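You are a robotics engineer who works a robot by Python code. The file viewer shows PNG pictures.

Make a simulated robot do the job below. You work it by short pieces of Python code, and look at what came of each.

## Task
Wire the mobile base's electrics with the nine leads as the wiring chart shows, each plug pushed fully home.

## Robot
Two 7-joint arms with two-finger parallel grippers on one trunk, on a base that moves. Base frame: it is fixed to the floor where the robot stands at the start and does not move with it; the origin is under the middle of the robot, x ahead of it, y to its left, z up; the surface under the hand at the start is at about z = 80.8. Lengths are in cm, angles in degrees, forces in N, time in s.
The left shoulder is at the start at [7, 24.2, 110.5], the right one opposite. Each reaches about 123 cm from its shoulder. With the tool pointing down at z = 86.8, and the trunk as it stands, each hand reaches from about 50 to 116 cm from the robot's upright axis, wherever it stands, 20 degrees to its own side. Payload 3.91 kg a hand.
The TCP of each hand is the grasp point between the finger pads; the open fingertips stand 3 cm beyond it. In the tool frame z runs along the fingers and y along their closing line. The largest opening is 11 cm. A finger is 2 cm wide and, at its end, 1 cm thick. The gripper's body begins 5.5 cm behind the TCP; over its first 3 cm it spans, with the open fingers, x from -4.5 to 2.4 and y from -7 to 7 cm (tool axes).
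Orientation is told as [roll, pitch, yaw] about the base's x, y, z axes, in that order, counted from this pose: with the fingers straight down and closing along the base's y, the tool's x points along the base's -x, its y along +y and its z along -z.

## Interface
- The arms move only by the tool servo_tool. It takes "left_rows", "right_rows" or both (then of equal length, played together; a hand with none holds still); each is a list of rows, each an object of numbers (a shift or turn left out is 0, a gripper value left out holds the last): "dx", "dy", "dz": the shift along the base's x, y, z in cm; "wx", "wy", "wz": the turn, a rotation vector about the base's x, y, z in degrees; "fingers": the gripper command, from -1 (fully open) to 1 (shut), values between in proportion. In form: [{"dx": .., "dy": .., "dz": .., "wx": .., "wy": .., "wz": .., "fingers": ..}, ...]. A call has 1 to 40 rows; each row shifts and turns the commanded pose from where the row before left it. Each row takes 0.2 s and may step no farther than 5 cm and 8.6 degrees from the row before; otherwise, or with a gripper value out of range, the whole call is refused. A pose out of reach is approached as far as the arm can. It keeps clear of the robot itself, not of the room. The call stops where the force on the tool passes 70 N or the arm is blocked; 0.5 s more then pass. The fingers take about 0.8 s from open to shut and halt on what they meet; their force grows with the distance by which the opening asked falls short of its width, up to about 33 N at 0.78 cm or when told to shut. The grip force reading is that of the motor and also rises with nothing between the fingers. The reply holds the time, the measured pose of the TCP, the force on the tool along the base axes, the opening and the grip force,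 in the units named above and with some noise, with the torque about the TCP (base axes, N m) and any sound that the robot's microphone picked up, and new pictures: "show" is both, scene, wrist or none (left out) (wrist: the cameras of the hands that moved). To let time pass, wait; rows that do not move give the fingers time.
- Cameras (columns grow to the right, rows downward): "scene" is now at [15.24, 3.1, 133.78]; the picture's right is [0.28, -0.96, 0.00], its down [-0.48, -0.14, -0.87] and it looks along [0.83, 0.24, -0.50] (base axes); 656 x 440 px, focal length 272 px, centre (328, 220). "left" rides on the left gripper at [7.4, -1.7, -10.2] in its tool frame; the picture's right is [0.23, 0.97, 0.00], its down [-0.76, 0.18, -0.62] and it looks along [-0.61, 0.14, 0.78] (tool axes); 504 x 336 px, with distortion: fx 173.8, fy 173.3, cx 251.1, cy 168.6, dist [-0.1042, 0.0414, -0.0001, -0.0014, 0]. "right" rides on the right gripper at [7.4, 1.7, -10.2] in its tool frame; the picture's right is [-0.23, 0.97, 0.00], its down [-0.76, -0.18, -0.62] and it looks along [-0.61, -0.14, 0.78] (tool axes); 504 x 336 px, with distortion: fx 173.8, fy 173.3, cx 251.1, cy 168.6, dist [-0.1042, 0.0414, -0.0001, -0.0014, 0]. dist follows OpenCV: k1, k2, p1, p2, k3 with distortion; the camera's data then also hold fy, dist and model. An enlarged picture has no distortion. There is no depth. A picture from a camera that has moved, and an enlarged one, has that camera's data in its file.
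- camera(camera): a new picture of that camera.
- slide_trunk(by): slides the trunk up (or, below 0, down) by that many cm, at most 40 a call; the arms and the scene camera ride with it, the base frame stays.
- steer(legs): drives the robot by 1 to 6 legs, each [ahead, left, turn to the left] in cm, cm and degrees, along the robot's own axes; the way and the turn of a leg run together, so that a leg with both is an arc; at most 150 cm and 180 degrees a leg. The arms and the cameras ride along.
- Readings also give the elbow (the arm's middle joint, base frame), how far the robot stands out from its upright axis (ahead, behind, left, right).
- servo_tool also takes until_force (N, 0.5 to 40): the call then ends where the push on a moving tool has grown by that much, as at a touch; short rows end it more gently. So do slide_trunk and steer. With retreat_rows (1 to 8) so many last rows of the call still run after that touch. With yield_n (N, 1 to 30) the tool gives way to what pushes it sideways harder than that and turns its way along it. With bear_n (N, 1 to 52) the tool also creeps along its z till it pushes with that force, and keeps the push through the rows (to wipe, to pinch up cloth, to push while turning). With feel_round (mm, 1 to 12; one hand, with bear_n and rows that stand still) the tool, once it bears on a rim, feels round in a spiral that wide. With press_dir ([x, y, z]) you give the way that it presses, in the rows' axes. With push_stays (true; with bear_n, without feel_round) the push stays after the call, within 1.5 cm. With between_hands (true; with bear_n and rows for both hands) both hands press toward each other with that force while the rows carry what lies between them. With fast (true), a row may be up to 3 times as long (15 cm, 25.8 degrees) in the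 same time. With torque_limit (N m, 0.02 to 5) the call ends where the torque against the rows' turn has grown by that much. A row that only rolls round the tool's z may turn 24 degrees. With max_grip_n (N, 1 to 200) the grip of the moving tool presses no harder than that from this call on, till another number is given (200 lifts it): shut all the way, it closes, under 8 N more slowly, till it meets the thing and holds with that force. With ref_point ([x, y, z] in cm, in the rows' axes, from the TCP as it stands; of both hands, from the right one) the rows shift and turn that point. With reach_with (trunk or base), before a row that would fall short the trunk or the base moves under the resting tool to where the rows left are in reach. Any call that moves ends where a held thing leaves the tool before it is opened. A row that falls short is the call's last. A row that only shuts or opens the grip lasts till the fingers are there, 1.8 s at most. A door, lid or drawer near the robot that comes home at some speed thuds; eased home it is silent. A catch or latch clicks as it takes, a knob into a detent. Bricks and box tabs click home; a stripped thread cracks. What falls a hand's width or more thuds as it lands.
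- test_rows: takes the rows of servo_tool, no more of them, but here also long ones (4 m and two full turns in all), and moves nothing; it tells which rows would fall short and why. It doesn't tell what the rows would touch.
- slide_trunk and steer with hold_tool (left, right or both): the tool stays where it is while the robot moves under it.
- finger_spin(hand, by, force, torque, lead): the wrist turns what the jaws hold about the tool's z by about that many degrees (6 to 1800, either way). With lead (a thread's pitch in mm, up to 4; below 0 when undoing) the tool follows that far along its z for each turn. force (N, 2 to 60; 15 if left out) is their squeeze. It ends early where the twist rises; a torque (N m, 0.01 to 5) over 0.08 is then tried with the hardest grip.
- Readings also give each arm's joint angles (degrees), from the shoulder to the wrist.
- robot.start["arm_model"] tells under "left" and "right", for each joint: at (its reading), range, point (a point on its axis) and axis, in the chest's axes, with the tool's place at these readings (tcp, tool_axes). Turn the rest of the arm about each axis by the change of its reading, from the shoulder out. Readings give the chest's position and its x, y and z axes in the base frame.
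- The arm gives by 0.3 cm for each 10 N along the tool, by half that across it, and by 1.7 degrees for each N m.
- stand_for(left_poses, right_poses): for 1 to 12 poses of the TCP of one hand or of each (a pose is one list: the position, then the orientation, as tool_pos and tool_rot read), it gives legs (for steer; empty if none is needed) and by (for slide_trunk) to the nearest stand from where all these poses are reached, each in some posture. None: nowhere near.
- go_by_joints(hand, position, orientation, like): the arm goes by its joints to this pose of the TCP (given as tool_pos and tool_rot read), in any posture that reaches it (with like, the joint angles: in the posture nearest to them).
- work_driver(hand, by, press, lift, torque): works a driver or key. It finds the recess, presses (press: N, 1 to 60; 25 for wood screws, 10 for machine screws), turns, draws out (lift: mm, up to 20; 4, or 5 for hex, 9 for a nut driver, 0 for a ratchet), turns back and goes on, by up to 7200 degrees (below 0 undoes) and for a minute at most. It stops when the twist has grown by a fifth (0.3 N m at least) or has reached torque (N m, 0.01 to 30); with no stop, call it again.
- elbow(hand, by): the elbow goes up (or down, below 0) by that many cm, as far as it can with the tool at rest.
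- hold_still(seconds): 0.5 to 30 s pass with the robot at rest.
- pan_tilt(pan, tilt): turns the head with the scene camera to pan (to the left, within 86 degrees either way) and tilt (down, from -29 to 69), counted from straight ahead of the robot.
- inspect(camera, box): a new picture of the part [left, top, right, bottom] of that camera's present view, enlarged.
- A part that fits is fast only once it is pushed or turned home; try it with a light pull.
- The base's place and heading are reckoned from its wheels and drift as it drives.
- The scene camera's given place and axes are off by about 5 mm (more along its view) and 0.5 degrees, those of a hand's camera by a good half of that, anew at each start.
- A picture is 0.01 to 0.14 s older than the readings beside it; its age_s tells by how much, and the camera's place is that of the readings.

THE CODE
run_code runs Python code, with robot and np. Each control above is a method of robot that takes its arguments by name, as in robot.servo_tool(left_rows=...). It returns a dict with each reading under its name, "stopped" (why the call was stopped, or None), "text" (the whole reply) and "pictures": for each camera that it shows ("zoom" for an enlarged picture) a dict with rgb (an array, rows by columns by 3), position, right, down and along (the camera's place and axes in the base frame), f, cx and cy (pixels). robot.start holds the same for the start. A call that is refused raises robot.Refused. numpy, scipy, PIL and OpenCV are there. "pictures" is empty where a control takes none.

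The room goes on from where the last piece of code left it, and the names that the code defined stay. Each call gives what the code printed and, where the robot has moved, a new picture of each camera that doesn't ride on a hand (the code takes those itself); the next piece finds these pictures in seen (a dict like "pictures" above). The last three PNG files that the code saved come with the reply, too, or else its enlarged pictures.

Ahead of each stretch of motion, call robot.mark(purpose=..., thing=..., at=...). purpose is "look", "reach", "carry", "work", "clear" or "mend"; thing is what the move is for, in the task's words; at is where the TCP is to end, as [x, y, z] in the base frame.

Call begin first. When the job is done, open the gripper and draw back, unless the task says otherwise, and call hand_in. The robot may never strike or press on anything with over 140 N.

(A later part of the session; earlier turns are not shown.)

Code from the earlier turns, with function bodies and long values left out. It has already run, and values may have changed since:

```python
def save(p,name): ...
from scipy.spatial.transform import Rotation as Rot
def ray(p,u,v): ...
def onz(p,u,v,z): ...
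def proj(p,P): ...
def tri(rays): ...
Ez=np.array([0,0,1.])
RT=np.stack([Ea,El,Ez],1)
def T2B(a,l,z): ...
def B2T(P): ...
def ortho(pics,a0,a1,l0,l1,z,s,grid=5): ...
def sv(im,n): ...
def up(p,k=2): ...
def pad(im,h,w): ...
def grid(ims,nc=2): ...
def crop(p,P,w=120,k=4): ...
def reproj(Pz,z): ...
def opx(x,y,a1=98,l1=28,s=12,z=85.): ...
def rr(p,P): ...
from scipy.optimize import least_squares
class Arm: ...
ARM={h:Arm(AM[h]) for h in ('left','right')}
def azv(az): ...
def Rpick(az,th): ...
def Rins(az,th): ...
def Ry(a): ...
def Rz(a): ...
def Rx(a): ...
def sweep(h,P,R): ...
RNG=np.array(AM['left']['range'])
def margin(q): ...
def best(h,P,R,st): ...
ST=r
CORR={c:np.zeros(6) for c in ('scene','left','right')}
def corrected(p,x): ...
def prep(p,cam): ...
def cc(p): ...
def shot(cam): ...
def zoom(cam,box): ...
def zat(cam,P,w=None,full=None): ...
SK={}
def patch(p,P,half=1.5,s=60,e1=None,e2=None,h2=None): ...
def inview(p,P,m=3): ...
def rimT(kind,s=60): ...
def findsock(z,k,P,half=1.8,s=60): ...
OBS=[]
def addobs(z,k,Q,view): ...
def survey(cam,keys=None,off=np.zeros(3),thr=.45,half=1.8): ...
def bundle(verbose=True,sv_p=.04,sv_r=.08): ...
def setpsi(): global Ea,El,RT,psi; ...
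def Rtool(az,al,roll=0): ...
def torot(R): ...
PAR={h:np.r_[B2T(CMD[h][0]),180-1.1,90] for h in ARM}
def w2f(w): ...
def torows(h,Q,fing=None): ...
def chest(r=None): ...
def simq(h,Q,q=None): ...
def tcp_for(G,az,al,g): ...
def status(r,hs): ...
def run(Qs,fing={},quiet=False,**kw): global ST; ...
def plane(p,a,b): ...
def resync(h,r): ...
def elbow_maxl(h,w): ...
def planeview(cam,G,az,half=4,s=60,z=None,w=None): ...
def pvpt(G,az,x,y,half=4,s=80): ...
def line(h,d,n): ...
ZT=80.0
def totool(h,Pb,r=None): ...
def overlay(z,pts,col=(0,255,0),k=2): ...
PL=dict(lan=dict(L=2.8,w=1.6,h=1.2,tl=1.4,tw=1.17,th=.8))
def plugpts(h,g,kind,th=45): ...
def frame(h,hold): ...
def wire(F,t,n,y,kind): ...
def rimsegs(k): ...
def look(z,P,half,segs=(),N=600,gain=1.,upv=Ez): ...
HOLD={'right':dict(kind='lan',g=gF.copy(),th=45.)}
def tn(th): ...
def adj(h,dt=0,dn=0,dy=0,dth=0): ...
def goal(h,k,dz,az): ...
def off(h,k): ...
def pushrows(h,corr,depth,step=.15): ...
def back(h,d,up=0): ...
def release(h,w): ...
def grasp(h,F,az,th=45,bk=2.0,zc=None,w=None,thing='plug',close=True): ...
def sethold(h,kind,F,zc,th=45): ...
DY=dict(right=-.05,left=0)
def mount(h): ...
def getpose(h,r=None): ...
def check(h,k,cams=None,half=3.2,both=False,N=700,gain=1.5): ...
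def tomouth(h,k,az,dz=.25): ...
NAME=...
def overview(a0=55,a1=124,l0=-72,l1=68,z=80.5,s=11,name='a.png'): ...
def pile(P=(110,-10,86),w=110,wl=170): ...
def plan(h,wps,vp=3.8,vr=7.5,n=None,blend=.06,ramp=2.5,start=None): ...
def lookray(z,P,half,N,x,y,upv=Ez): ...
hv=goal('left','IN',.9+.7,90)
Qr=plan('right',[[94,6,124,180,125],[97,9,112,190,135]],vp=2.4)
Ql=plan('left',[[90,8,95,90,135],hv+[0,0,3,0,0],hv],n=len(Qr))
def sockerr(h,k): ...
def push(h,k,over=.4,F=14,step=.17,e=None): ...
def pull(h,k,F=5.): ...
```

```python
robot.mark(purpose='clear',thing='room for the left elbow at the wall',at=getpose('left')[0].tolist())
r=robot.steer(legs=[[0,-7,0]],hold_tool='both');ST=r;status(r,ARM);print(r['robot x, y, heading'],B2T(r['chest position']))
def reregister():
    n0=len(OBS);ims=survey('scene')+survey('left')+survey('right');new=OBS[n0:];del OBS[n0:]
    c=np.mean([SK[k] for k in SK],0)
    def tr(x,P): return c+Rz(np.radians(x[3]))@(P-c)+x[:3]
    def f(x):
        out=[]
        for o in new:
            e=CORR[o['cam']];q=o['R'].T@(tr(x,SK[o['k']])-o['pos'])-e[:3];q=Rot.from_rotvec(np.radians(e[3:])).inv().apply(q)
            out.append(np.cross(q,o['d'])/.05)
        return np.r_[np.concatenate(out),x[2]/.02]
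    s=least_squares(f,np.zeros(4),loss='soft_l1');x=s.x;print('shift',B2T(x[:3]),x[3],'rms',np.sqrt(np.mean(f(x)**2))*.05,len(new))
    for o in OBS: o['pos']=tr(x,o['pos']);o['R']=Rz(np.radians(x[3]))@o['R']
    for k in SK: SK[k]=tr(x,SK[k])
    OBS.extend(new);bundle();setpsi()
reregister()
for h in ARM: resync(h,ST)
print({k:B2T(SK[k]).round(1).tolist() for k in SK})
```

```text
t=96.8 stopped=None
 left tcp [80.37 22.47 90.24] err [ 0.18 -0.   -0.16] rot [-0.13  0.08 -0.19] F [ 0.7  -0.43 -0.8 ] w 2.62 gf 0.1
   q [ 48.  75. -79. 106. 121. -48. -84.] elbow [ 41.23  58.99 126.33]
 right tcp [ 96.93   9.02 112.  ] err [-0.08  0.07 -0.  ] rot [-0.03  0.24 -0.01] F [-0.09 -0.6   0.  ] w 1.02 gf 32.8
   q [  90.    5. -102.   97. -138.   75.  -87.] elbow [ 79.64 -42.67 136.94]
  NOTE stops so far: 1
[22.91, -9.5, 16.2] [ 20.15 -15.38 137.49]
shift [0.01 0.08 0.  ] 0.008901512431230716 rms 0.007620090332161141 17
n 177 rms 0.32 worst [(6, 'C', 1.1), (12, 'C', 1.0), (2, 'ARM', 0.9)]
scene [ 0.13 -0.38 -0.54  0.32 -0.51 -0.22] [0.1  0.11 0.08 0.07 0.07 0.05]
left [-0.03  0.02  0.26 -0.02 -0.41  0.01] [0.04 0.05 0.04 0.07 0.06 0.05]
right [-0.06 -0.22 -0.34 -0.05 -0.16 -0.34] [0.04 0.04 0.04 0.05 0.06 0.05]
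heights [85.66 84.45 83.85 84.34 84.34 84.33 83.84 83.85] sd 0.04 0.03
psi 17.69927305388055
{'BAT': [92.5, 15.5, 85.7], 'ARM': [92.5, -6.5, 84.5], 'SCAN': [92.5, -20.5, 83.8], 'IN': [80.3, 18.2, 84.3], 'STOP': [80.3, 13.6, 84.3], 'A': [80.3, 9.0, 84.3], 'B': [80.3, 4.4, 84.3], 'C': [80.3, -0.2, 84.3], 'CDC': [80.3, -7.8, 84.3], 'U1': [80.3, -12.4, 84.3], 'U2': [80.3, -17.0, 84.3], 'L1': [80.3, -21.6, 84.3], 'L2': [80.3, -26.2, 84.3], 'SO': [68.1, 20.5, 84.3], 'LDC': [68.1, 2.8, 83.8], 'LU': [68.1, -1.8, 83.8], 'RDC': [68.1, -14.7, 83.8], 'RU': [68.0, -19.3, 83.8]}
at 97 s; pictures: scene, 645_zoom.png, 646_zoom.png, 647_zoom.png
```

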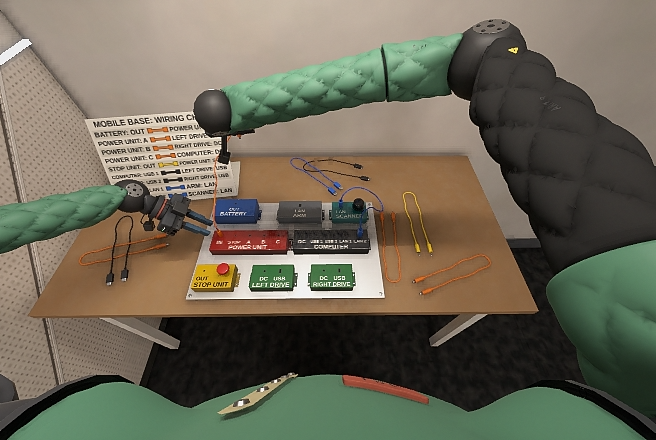

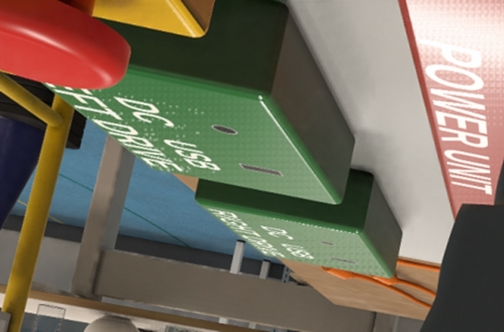

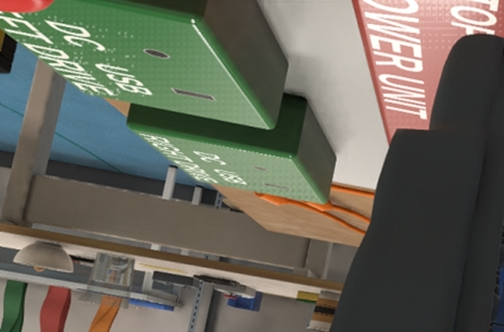

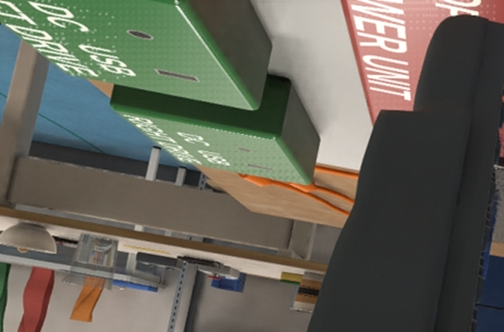

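```python
hv=goal('right','BAT',.9+.8,240)
Qr=plan('right',[hv+[1,0,9,-12,0],hv+[0,0,3,0,0],hv],vp=2.6)
Ql=plan('left',[[78,28,98,90,133],[74,28,106,100,125]],n=len(Qr))
print(len(Qr),robot.test_rows(right_rows=torows('right',Qr),left_rows=torows('left',Ql))['text'])
print(np.round([elbow_maxl('left',w) for w in Ql],0));print(simq('right',Qr)[-1])
robot.mark(purpose='carry',thing='orange lead to BATTERY: OUT',at=T2B(*hv[:3]).tolist())
r=run(dict(right=Qr,left=Ql))
zz=check('right','BAT',cams=('right','scene','left'),both=True,N=540)
```

```text
12 every row is in reach
[59. 59. 60. 60. 61. 61. 62. 62. 62. 62. 62. 62.]
[  80.85    4.39 -116.16   88.32 -142.34   28.26 -120.67    0.     78.87  -42.02  127.39]
t=99.8 stopped=None
 right tcp [91.23 13.52 90.79] err [-0.2  -0.1  -0.07] rot [ 0.15 -0.06 -0.22] F [ 0.55 -0.59  0.5 ] w 1.02 gf 32.7
   q [  81.    5. -115.   90. -144.   30. -120.] elbow [ 78.55 -42.8  127.5 ]
 left tcp [ 74.1   28.1  106.12] err [0.1  0.1  0.12] rot [ 0.08 -0.01 -0.07] F [ 0.37  0.83 -0.3 ] w 2.62 gf 0.1
   q [ 53.  92. -72. 123. 111. -52. -60.] elbow [ 29.93  62.09 137.2 ]
  NOTE left joints allow a turn about the tool's z of: [110.0, -230.0] | right joints allow a turn about the tool's z of: [230.0, -90.0] | stops so far: 1
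front - socket [-0.19 -0.09  1.64] axis [  0.06   0.15 -57.3 ] y [-49.51  28.84   0.02]
at 100 s; pictures: scene, b.png
```

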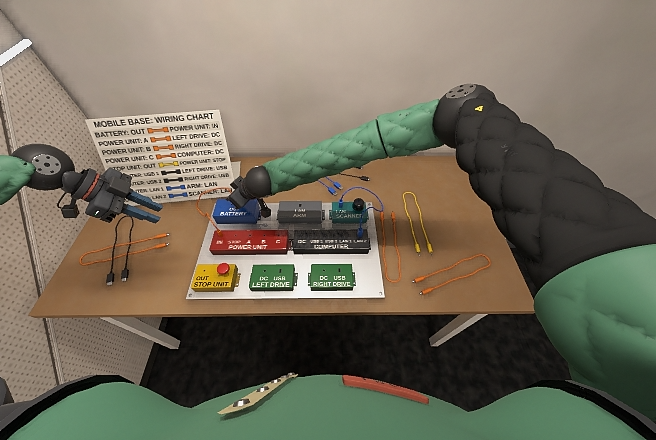

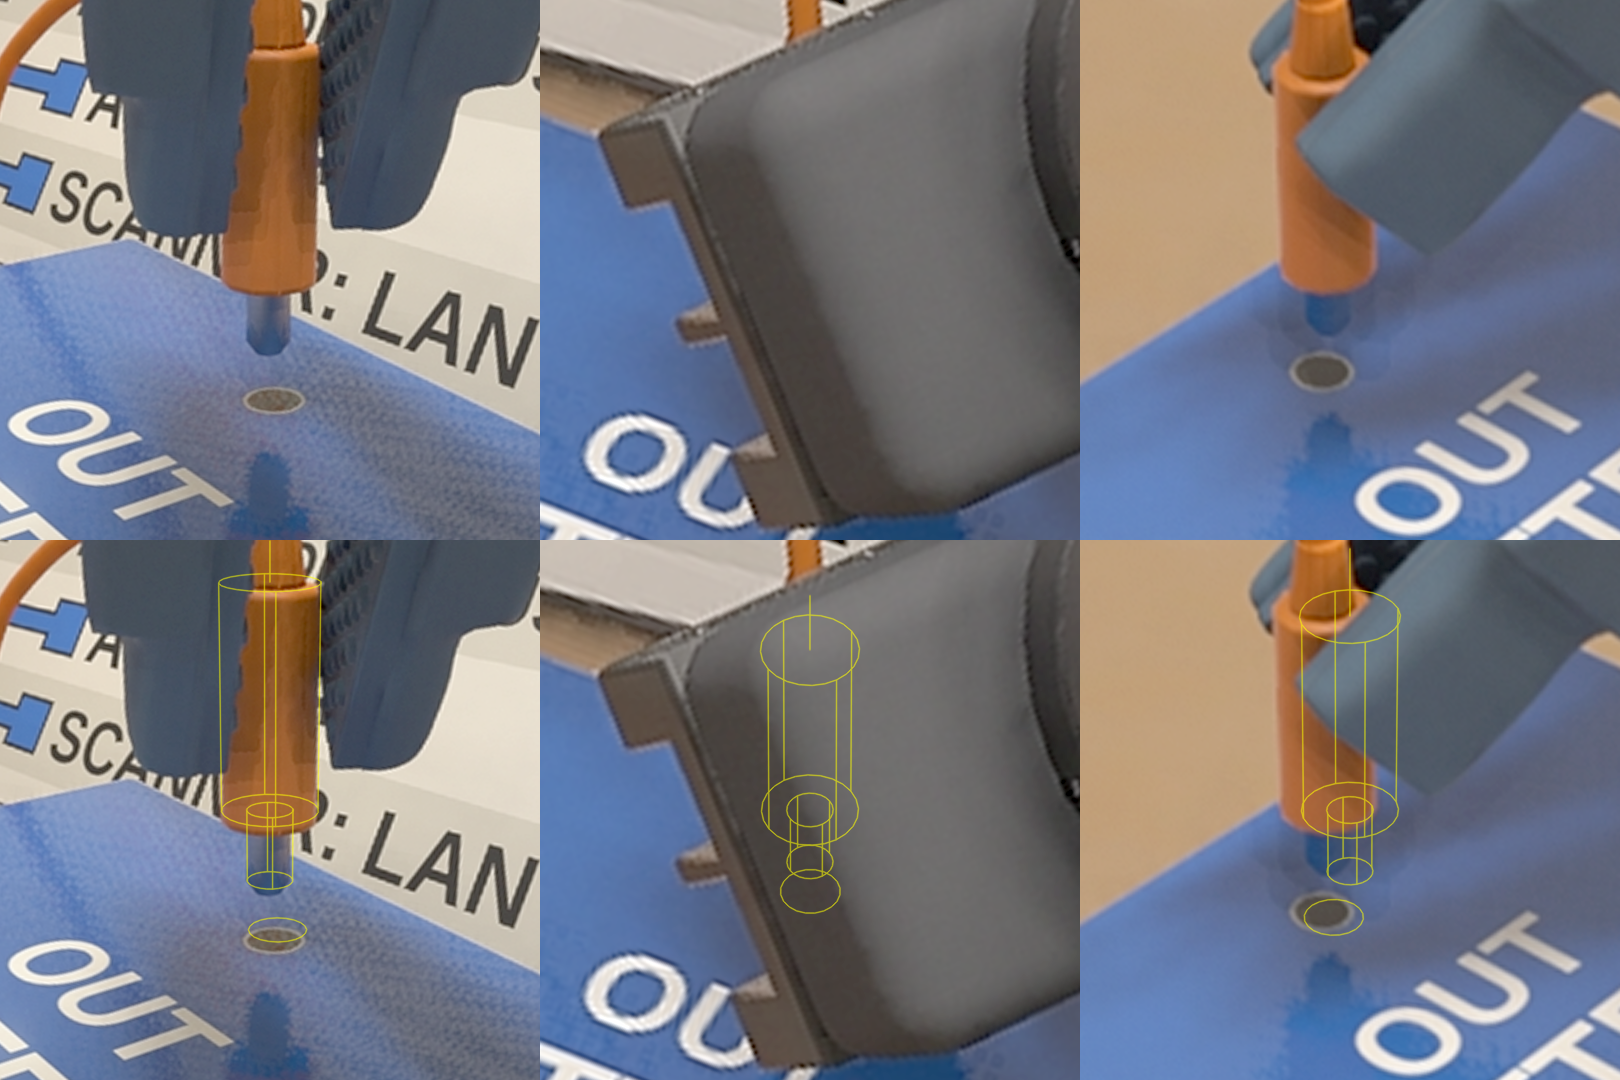

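```python
def reloff(h,k,views,half=3.2,N=700):
    """views: (zoom, x of plug tip, x of socket) in the upright pictures"""
    A=[];b=[]
    for z,xp,xs in views:
        d=SK[k]-z['position'];e2=np.cross(Ez,d);e2/=np.linalg.norm(e2);A.append(B2T(e2)[:2]);b.append(-(xp-xs)*2*half/N)
    return np.linalg.lstsq(np.array(A),np.array(b),rcond=None)[0]
def pull(h,k,F=4.5):
    f=B2T(ST[h+'_force']);d=[f[0]*.012,f[1]*.012,(f[2]+F)*.034]
    r=run({h:np.vstack([line(h,d,2)]+[line(h,d,1)]*2)},quiet=True);print('pull force',B2T(r[h+'_force']),'off',off(h,k),[l for l in r['text'].split('\n') if 'heard' in l]);return r
o=reloff('right','BAT',[(zz[0],268.5,274),(zz[2],1328,1322)],N=540);print(o)
adj('right',dt=.08)
r=push('right','BAT',e=np.r_[off('right','BAT')[:2]-o,0])
if 'snap' in r['text']: pull('right','BAT')
zz=check('right','BAT',cams=('right','left'))
```

```text
[-0.09 -0.01]
offset [-0.09 -0.01  1.56]
t=102.5 stopped=None
 right tcp [91.34 13.6  89.26] err [-0.17 -0.03  0.36] rot [ 0.45 -0.14 -0.13] F [-2.74 -1.02  8.2 ] w 1.02 gf 32.9
   q [  79.    5. -115.   89. -145.   29. -120.] elbow [ 78.43 -43.13 125.73]
  NOTE right joints allow a turn about the tool's z of: [230.0, -90.0] | heard: snap | stops so far: 1
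after push [-0.07  0.    0.04]
pull force [-1.34  0.74 -1.5 ] off [-0.07  0.04  0.1 ] []
front - socket [-0.07  0.04  0.1 ] axis [ -0.06  -0.04 -57.3 ] y [-49.53  28.81   0.03]
at 103 s; pictures: scene, b.png
```

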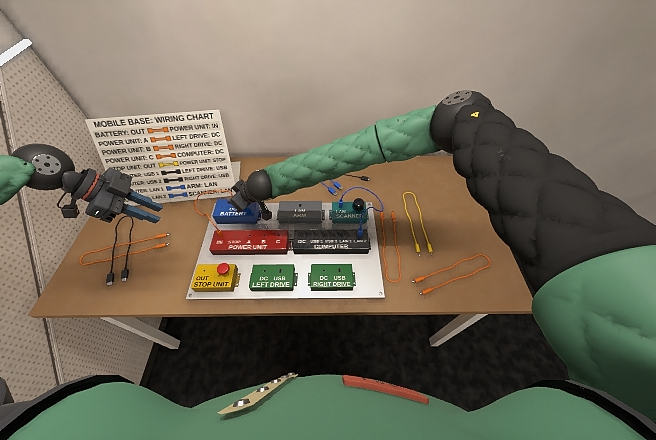

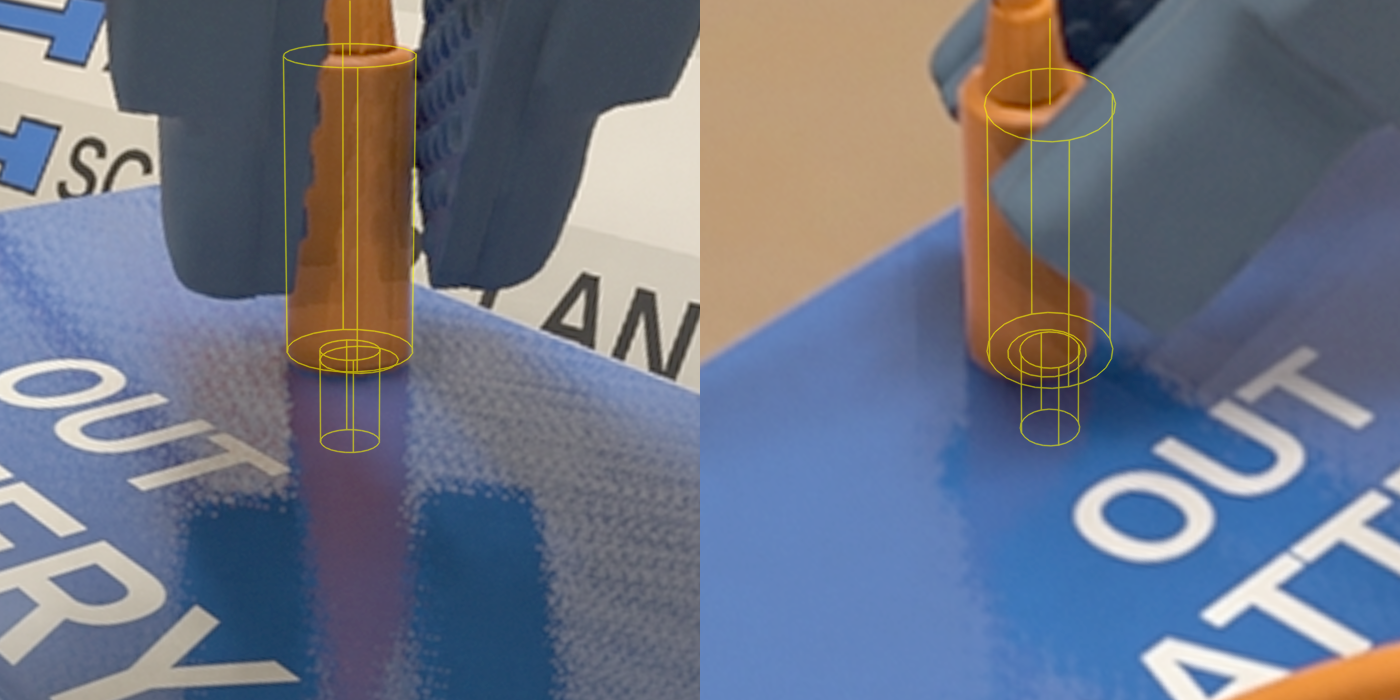

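```python
r=run(dict(right=np.vstack([line('right',[0,0,.1],1)]*3)));print(off('right','BAT'))
zz=check('right','BAT',cams=('right','left'))
```

```text
t=104.1 stopped=None
 right tcp [91.39 13.63 89.27] err [-0.09  0.01 -0.16] rot [-0.19  0.19 -0.19] F [-1.83 -0.15 -5.1 ] w 1.02 gf 33.2
   q [  80.    5. -116.   89. -144.   29. -120.] elbow [ 78.35 -42.83 125.95]
  NOTE right joints allow a turn about the tool's z of: [230.0, -90.0] | stops so far: 1
[-0.04 -0.01  0.03]
front - socket [-0.04 -0.01  0.03] axis [ -0.19  -0.19 -57.3 ] y [-49.53  28.82   0.07]
at 104 s; pictures: scene, b.png
```

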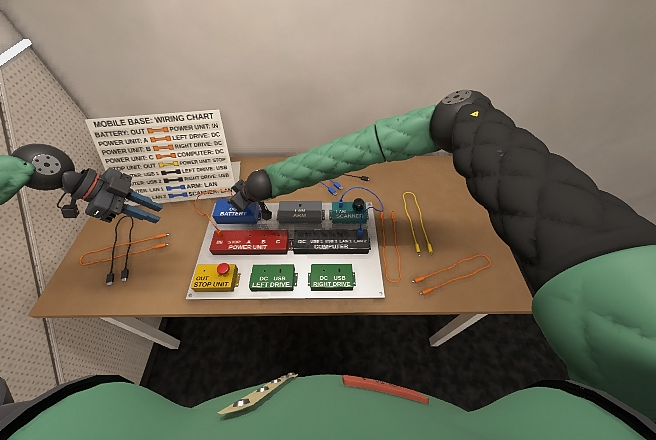

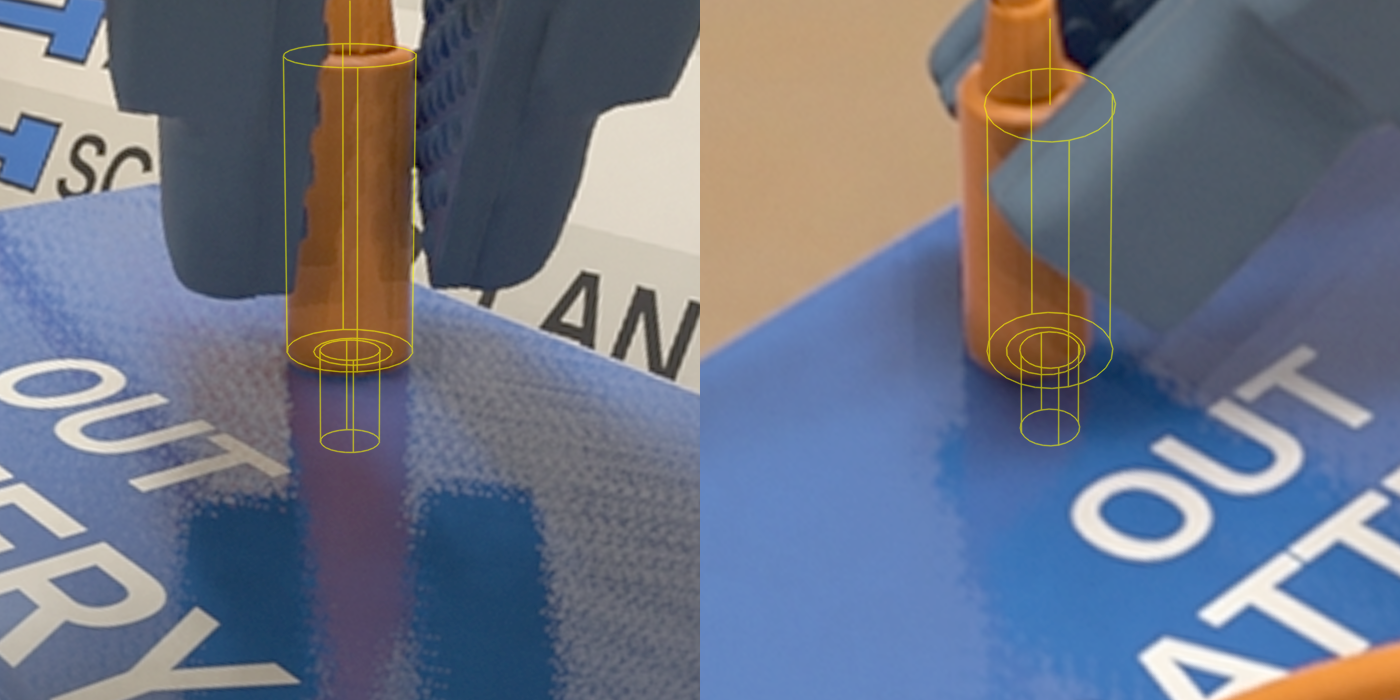

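```python
def pull(h,k,F=4.):
    f=B2T(ST[h+'_force']);d=[f[0]*.012,f[1]*.012,(f[2]+F)*.03+.11]
    r=run({h:np.vstack([line(h,d,2)]+[line(h,d,1)]*2)},quiet=True);print('pull force',B2T(r[h+'_force']),'off',off(h,k),[l for l in r['text'].split('\n') if 'heard' in l]);return r
def sols(h,w,ez=125):
    c,Rc=chest();q,el=sweep(h,Rc.T@(T2B(*w[:3])-c),Rc.T@Rtool(*w[3:]));out=[]
    if not len(q): return out
    E=(c+el@Rc.T)@RT;m=margin(q[:,:7]);m4=np.minimum(q[:,:4]-RNG[:4,0],RNG[:4,1]-q[:,:4]).min(1)
    for sg in (1,-1):
        ok=(m4>3)&(q[:,5]*sg>0)&(np.abs(q[:,5])<110)&(q[:,2]<0)
        if ok.any():
            i=np.where(ok)[0][np.abs(E[ok,2]-ez).argmin()];out.append(np.r_[q[i],E[i]])
    return out
np.set_printoptions(precision=0)
def pk(a,l,az): return tcp_for([a,l,80],az,45,[-1,0,3])
def sk(k,az): return tcp_for(B2T(SK[k]),az,135,[.85,0,3.95])
for n,w in dict(K2F=pk(117,-25,255),RU=sk('RU',270),LU=sk('LU',270),Y=pk(78,-47,180),O4=pk(65,-44,115),O3=pk(90,-37,0),STOP=sk('STOP',270),B=sk('B',230),C=sk('C',220),CDC=sk('CDC',180),RDC=sk('RDC',180)).items():
    print(n,*sols('right',w))
for n,w in dict(B1=pk(104,-17,223),ARM=sk('ARM',90),L1=sk('L1',90),K2N=pk(111,-28,260),U2=sk('U2',90),K1=pk(67,50,195),O1=pk(80,39,257),SO=sk('SO',120),LDC=sk('LDC',180),A=sk('A',200)).items():
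    print(n,*sols('left',w))
np.set_printoptions(precision=2)
```

```text
K2F
RU [  73.   48. -118.  123. -115.   20.  167.   61.  -79.  124.] [  73.   48. -118.  123.   65.  -20.  -13.   61.  -79.  124.]
LU [  77.   25. -122.  117. -144.   21. -150.   74.  -61.  124.] [  77.   25. -122.  117.   36.  -21.   30.   74.  -61.  124.]
Y [  73.   45. -111.   89.  -71.   90. -140.   64.  -76.  124.] [  73.   45. -111.   89.  109.  -90.   40.   64.  -76.  124.]
O4 [  60.   67. -104.  112.  -64.   47.  -97.   45.  -89.  125.] [  60.   67. -104.  112.  116.  -47.   83.   45.  -89.  125.]
O3 [  75.   44. -122.  112. -173.   60.  108.   64.  -76.  125.] [  75.   44. -122.  112.    7.  -60.  -72.   64.  -76.  125.]
STOP [  78.    9. -116.   95. -110.   18. -176.   78.  -46.  124.] [  78.    9. -116.   95.   70.  -18.    4.   78.  -46.  124.]
B [  78.   14. -120.  109. -166.   46.  -96.   77.  -51.  124.] [  78.   14. -120.  109.   14.  -46.   84.   77.  -51.  124.]
C [  78.   17. -122.  113. -169.   54.  -87.   77.  -54.  125.] [  78.   17. -122.  113.   11.  -54.   93.   77.  -54.  125.]
CDC [  79.   12. -124.  115. -159.   85.  -56.   78.  -50.  125.] [  79.   12. -124.  115.   21.  -85.  124.   78.  -50.  125.]
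RDC [  80.   12. -135.  128. -164.   94.  -43.   78.  -50.  126.] [  80.   12. -135.  128.   16.  -94.  137.   78.  -50.  126.]
B1 [  79.    9. -129.   46.  -21.   73. -125.   79.   13.  125.] [  79.    9. -129.   46.  159.  -73.   55.   79.   13.  125.]
ARM [  72.   46. -105.   96.  -61.   33.  114.   65.   44.  124.] [  72.   46. -105.   96.  119.  -33.  -66.   65.   44.  124.]
L1 [  77.   36. -117.  109.  -97.   19.  158.   71.   37.  125.] [  77.   36. -117.  109.   83.  -19.  -22.   71.   37.  125.]
K2N [  80.    5. -131.   46.   -7.   46. -102.   79.    9.  125.] [  80.    5. -131.   46.  173.  -46.   78.   79.    9.  125.]
U2 [  75.   42. -114.  110.  -91.   21.  149.   68.   41.  125.] [  75.   42. -114.  110.   89.  -21.  -31.   68.   41.  125.]
K1 [  49.   75.  -84.   84.  -79.   96. -158.   41.   59.  126.] [ 49.  75. -84.  84. 101. -96.  22.  41.  59. 126.]
O1 [  51.   73.  -86.   82.  -48.   67. -117.   43.   59.  125.] [ 51.  73. -86.  82. 132. -67.  63.  43.  59. 125.]
SO [-27.  78. -13. 124. -92.  25. 136.  25.  61. 124.] [-27.  78. -13. 124.  88. -25. -44.  25.  61. 124.]
LDC [  77.   45. -138.  137.  175.   85.  -57.   65.   44.  126.] [  77.   45. -138.  137.   -5.  -85.  123.   65.   44.  126.]
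A [  73.   51. -120.  127. -170.   84.  -59.   62.   48.  125.] [  73.   51. -120.  127.   10.  -84.  121.   62.   48.  125.]
at 104 s; pictures: none, as the robot has not moved
```

```python
def delay(Q,k,start): return np.vstack([np.tile(start,(k,1)),Q])
b=back('right',6,1)
robot.mark(purpose='clear',thing='orange plug in BATTERY: OUT',at=T2B(*b[:3]).tolist())
release('right',2.6);resync('left',ST);b=back('right',6,1)
Qr=plan('right',[b,[84,2,106,245,128],[74,-38,107,262,115]])
azp=222;hov=tcp_for([106.5,-18.2,ZT+5],azp,48,[-1,0,3])
Ql=delay(plan('left',[[88,12,110,140,100],[102,-12,99,205,62],hov]),6,PAR['left'])
def gap(Qr,Ql):
    n=max(len(Qr),len(Ql));out=[];c,Rc=chest();qs={'right':simq('right',Qr),'left':simq('left',Ql)}
    for i in range(n):
        pts={}
        for h in qs:
            p,R,pt,_=ARM[h].fk(qs[h][min(i,len(qs[h])-1),:7],True);pts[h]=np.vstack([np.linspace(pt[3],pt[5],10),np.linspace(pt[5],p+3*R[:,2],8)])
        out.append(np.linalg.norm(pts['left'][:,None]-pts['right'][None],axis=2).min())
    return np.round(out)
print(len(Qr),len(Ql),gap(Qr,Ql));print(robot.test_rows(left_rows=torows('left',Ql))['text'],robot.test_rows(right_rows=torows('right',Qr))['text'])
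np.set_printoptions(precision=0);print(simq('left',Ql)[6::4]);print(simq('right',Qr)[::4]);np.set_printoptions(precision=2)
```

```text
20 29 [24. 24. 24. 24. 24. 24. 25. 25. 25. 26. 27. 29. 31. 33. 35. 36. 38. 40. 40. 40. 38. 37. 37. 36. 37. 38. 39. 40. 40.]
every row is in reach right hand would fall short: row 17, 18, 19 (row 17: joint 3, 7 at its end (1 is at the shoulder); short by 3.6 cm and 2.0 degrees; another posture of the arm reaches the last pose; with reach_with the robot looks for a place from which the rows are in reach)
[[  53.   90.  -72.  122.  109.  -52.  -58.    0.   31.   62.  136.]
 [  59.   75.  -69.  124.   81.  -66.   -9.    0.   43.   59.  130.]
 [  66.   55.  -72.  115.   75.  -89.   26.    0.   59.   50.  125.]
 [  67.   40.  -74.   99.   80.  -99.   51.    0.   68.   39.  121.]
 [  65.   27.  -71.   79.   89. -101.   70.    0.   73.   29.  117.]
 [  60.   14.  -67.   53.   96.  -95.   74.    0.   74.   18.  113.]]
[[  80.    5. -116.   88. -143.   28. -121.    0.   79.  -42.  127.]
 [  91.   12. -118.  104. -136.   32. -122.    0.   79.  -49.  137.]
 [ 104.   20. -125.  117. -123.   28. -131.    0.   76.  -57.  148.]
 [ 115.   28. -139.  126. -113.   19. -147.    0.   71.  -64.  156.]
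 [ 119.   44. -145.  133. -106.   25. -170.    2.   62.  -77.  155.]]
at 105 s; pictures: scene
```

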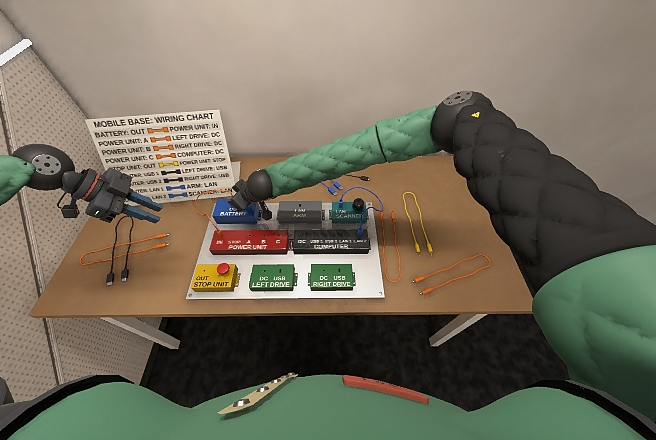

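```python
np.set_printoptions(precision=0)
for fin in ([80,-40,104,215,105],[84,-42,104,200,95]):
    Qr=plan('right',[b,[86,0,104,230,120],fin]);print(simq('right',Qr)[[5,10,-1]],robot.test_rows(right_rows=torows('right',Qr))['text'])
np.set_printoptions(precision=2)
```

```text
[[  95.   14. -118.  108. -127.   41. -119.    0.   79.  -51.  140.]
 [ 102.   28. -123.  120. -119.   46. -121.    0.   74.  -64.  146.]
 [ 112.   52. -136.  128. -109.   47. -137.    0.   59.  -82.  148.]] every row is in reach
[[  94.   13. -118.  107. -128.   41. -119.    0.   79.  -50.  140.]
 [ 102.   26. -123.  117. -114.   48. -119.    0.   75.  -62.  146.]
 [ 110.   49. -133.  120.  -96.   56. -133.    0.   61.  -80.  148.]] every row is in reach
at 105 s; pictures: scene
```

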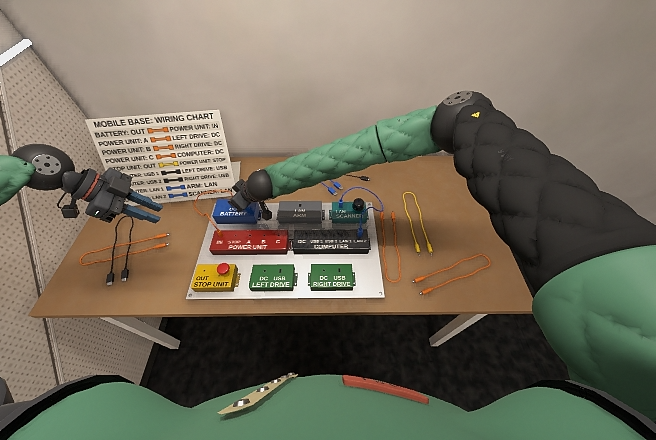

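```python
Qr=plan('right',[b,[86,0,104,230,120],[82,-41,104,208,102]]);print(gap(Qr,Ql).min())
robot.mark(purpose='reach',thing='second blue lead, first plug',at=T2B(*hov[:3]).tolist())
r=run(dict(right=Qr,left=Ql),fing=dict(left=2.9))
G=[106,-18.8,81.2]
sv(grid([planeview('left',G,azp,4,70),planeview('scene',G,azp,4,70)]),'b.png')
sv(grid([up(shot('left'),1.5),up(shot('right'),1.5)]),'a.png')
```

```text
24.0
t=111.8 stopped=None
 right tcp [ 81.88 -41.11 104.  ] err [-0.12 -0.11 -0.  ] rot [0.28 0.03 0.1 ] F [ 0.68  1.15 -0.4 ] w 2.63 gf 0.1
   q [ 104.   56. -125.  126. -107.   57. -135.] elbow [ 57.02 -83.75 143.94]
 left tcp [107.43 -17.42  87.88] err [-0.01 -0.07 -0.01] rot [ 0.45  0.19 -0.02] F [-0.11 -1.01  0.1 ] w 2.93 gf 0.0
   q [ 60.  13. -68.  50.  99. -93.  74.] elbow [ 73.72  16.37 112.09]
  NOTE left joints allow a turn about the tool's z of: [240.0, -100.0] | right joints allow a turn about the tool's z of: [310.0, -40.0] | stops so far: 1
at 112 s; pictures: scene, b.png, a.png
```

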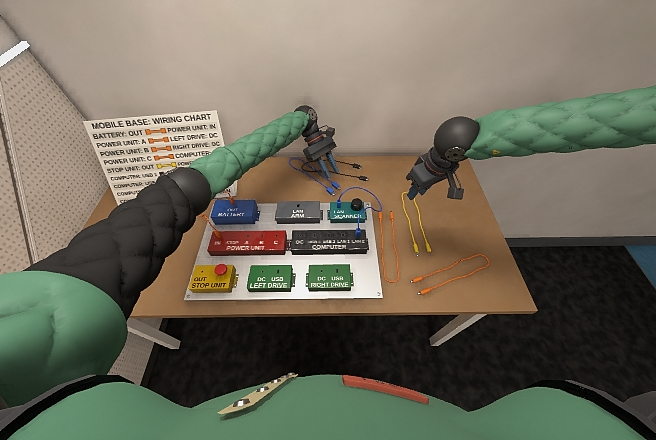

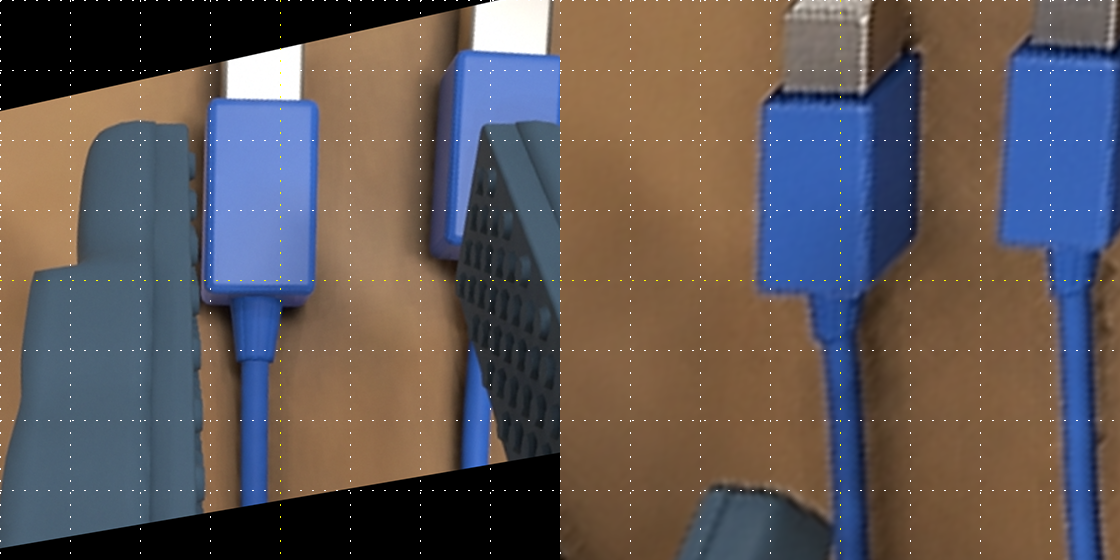

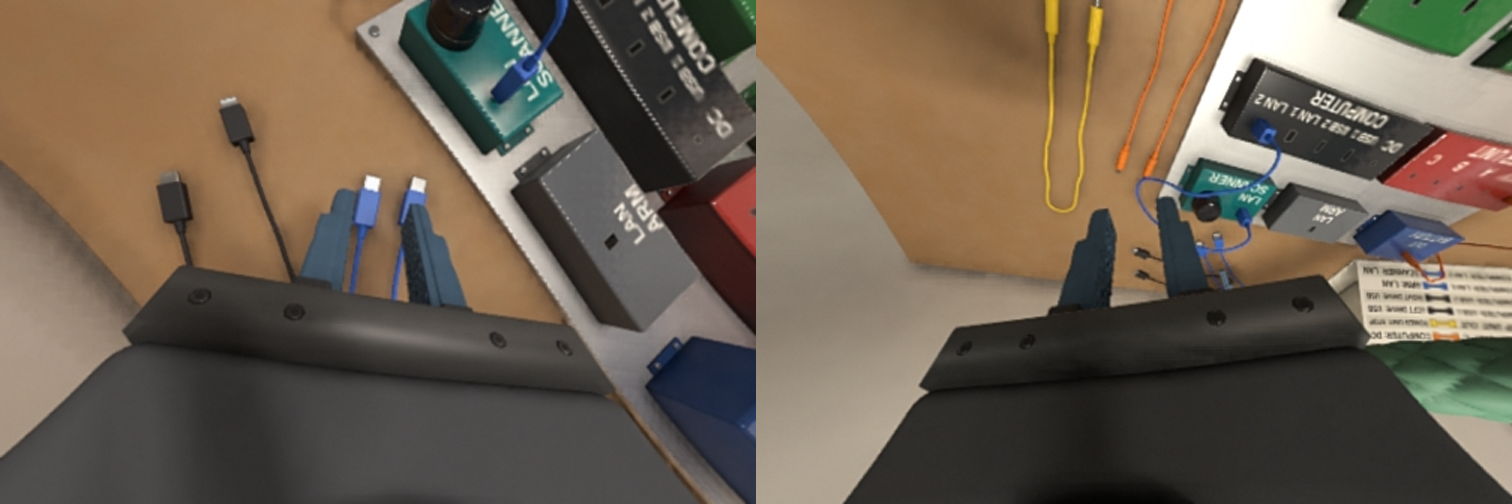

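```python
ims=survey('scene')+survey('left')+survey('right');bundle(False);setpsi()
resync('left',ST);DY['left']=.02
F=B2T(pvpt(G,azp,264,99,4,70));azp=221
r=grasp('left',F,azp,th=48,w=2.5,thing='second blue lead, first plug')
sethold('left','lan',F,80.6,48)
zz=check('left',None)
```

```text
psi 17.70038572141741
t=115.0 stopped=stopped in row 7 (left hand): the force on the tool changed by as much as was asked; the commanded pose now lies on the row's line, as far along as the tool got
 left tcp [106.64 -18.56  83.09] err [-0.06  0.04  0.45] rot [-0.47  0.08  0.08] F [0.88 0.14 0.5 ] w 2.52 gf 0.1
   q [ 58.  11. -68.  45.  97. -91.  70.] elbow [ 72.75  13.87 110.21]
  NOTE left joints allow a turn about the tool's z of: [240.0, -100.0] | stops so far: 1 | stopped in row 7 (left hand): the force on the tool changed by as much as was asked; the commanded pose now lies on the row's line, as far along as the tool got
corner [105.69 -19.41  80.2 ]
t=115.7 stopped=None
 left tcp [106.62 -18.56  83.11] err [-0.03  0.    0.01] rot [-0.18 -0.14  0.  ] F [ 0.05  0.82 -0.8 ] w 1.48 gf 32.5
   q [ 58.  11. -68.  45.  97. -91.  70.] elbow [ 72.75  13.87 110.21]
  NOTE left joints allow a turn about the tool's z of: [240.0, -100.0] | stops so far: 1
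hold [0.68 0.02 4.01]
at 116 s; pictures: scene, b.png
```

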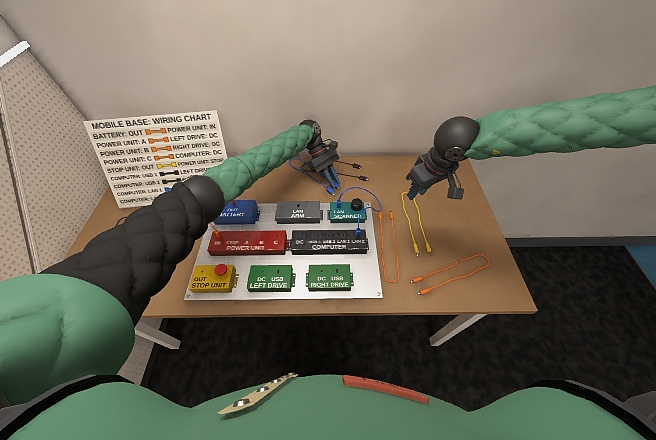

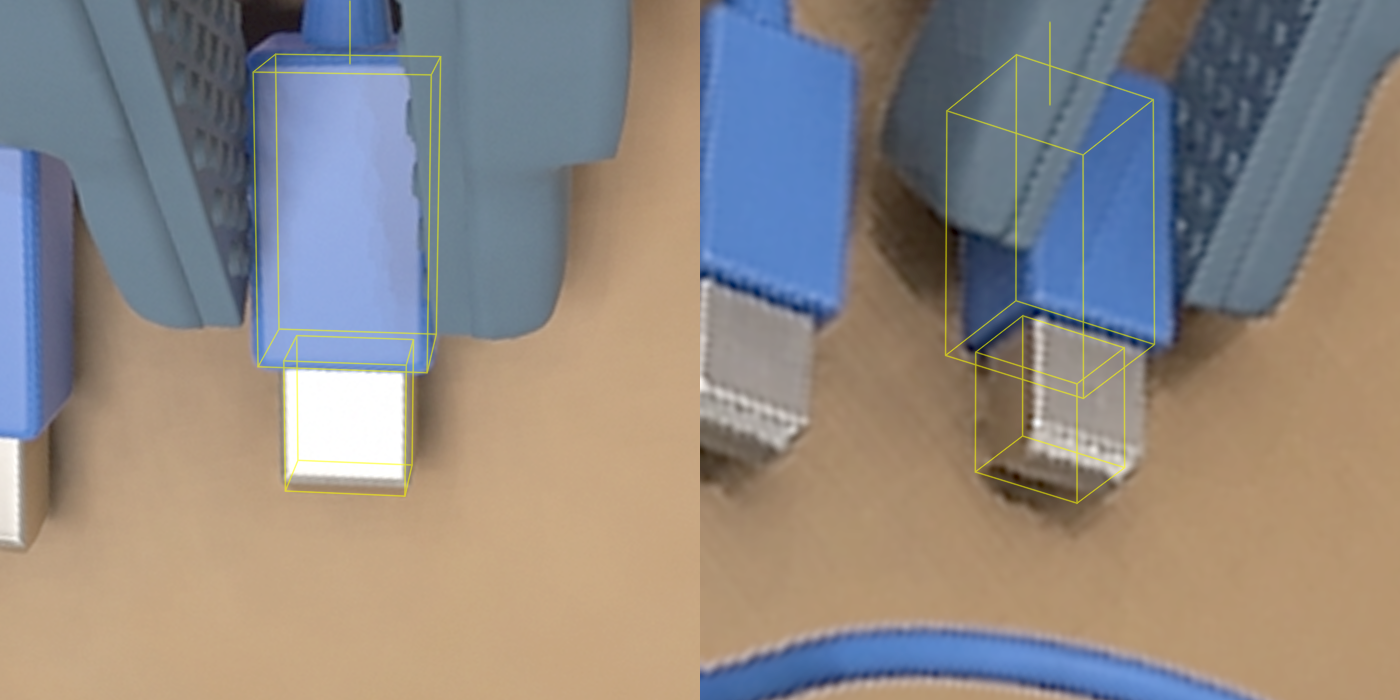

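```python
adj('left',dn=.15);resync('left',ST)
hv=goal('left','L1',1.25+.7,90);p0=PAR['left']
Q=plan('left',[p0+[-1,1,7,-5,6],[93,-11,98,160,92],hv+[1,3,5,8,-4],hv])
print(len(Q),robot.test_rows(left_rows=torows('left',Q))['text'])
robot.mark(purpose='carry',thing='blue lead to COMPUTER: LAN 1',at=T2B(*hv[:3]).tolist())
r=run(dict(left=Q))
zz=check('left','L1',cams=('left','scene','right'),both=True,N=540)
```

```text
25 every row is in reach
t=121.1 stopped=None
 left tcp [ 80.21 -19.08  89.44] err [-0.03  0.11 -0.04] rot [-0.29 -0.14  0.37] F [ 0.29 -0.09  0.  ] w 1.48 gf 33.1
   q [ 56.  42. -89. 112.  79. -34. -29.] elbow [ 62.24  40.76 113.95]
  NOTE left joints allow a turn about the tool's z of: [140.0, -210.0] | stops so far: 1
front - socket [-0.01  0.09  1.93] axis [  0.14  -0.29 -57.3 ] y [57.3   0.37  0.14]
at 121 s; pictures: scene, b.png
```

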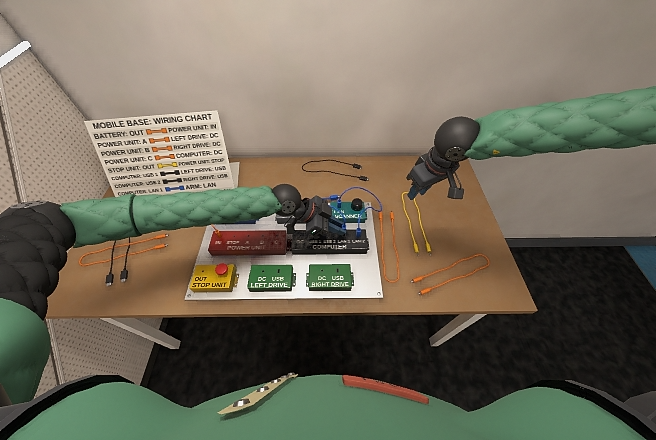

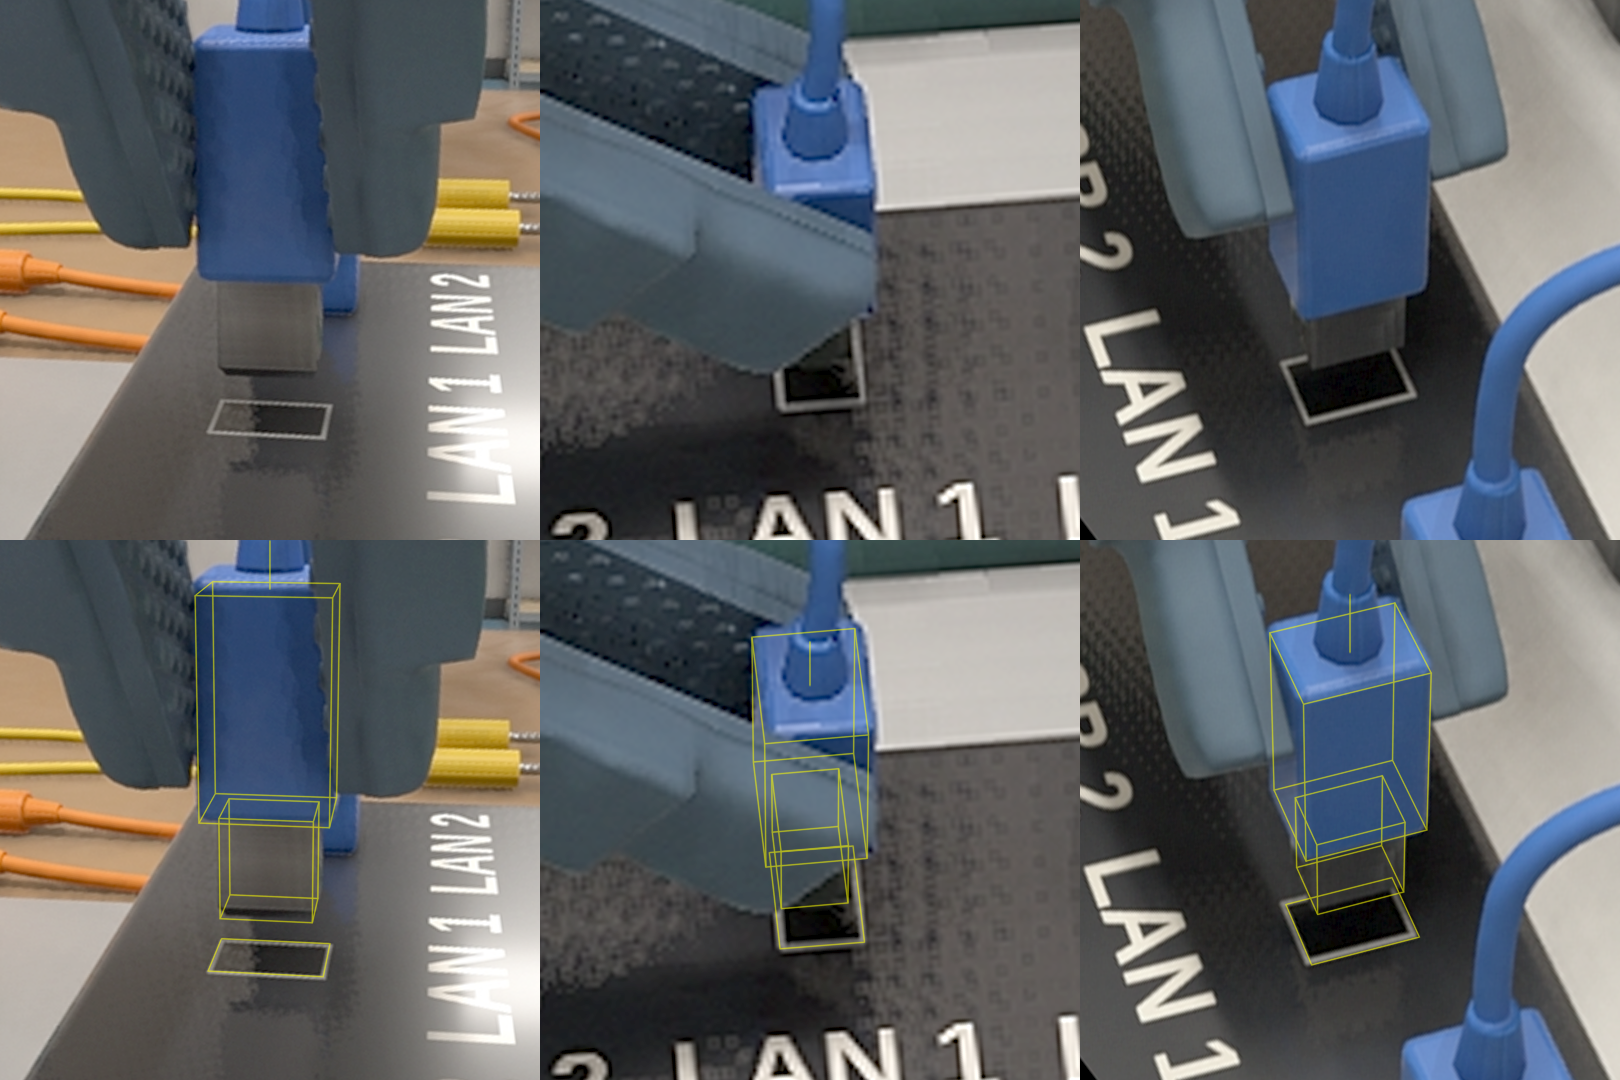

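```python
adj('left',dn=-.06,dt=-.06);PL['lan'].update(L=2.7)
r=push('left','L1',e=[0,0,0])
if 'snap' in r['text']: pull('left','L1')
zz=check('left','L1',cams=('left','right'),N=500)
im=overview(76,124,-40,20,s=20)
sv(up(shot('right'),2),'c.png')
```

```text
offset [-0.01  0.03  1.99]
t=124.3 stopped=None
 left tcp [ 80.22 -19.17  87.56] err [-0.03  0.05  0.46] rot [-0.58 -0.14  0.24] F [ 1.05  1.97 11.2 ] w 1.48 gf 33.7
   q [ 55.  42. -90. 110.  80. -32. -31.] elbow [ 62.56  40.61 113.04]
  NOTE left joints allow a turn about the tool's z of: [140.0, -210.0] | heard: snap | stops so far: 1
after push [-0.   -0.07  0.11]
pull force [ 2.42  1.33 -1.9 ] off [0.16 0.   0.02] []
front - socket [0.16 0.   0.02] axis [  0.05  -0.23 -57.3 ] y [57.3   0.47  0.05]
at 125 s; pictures: scene, b.png, a.png, c.png
```

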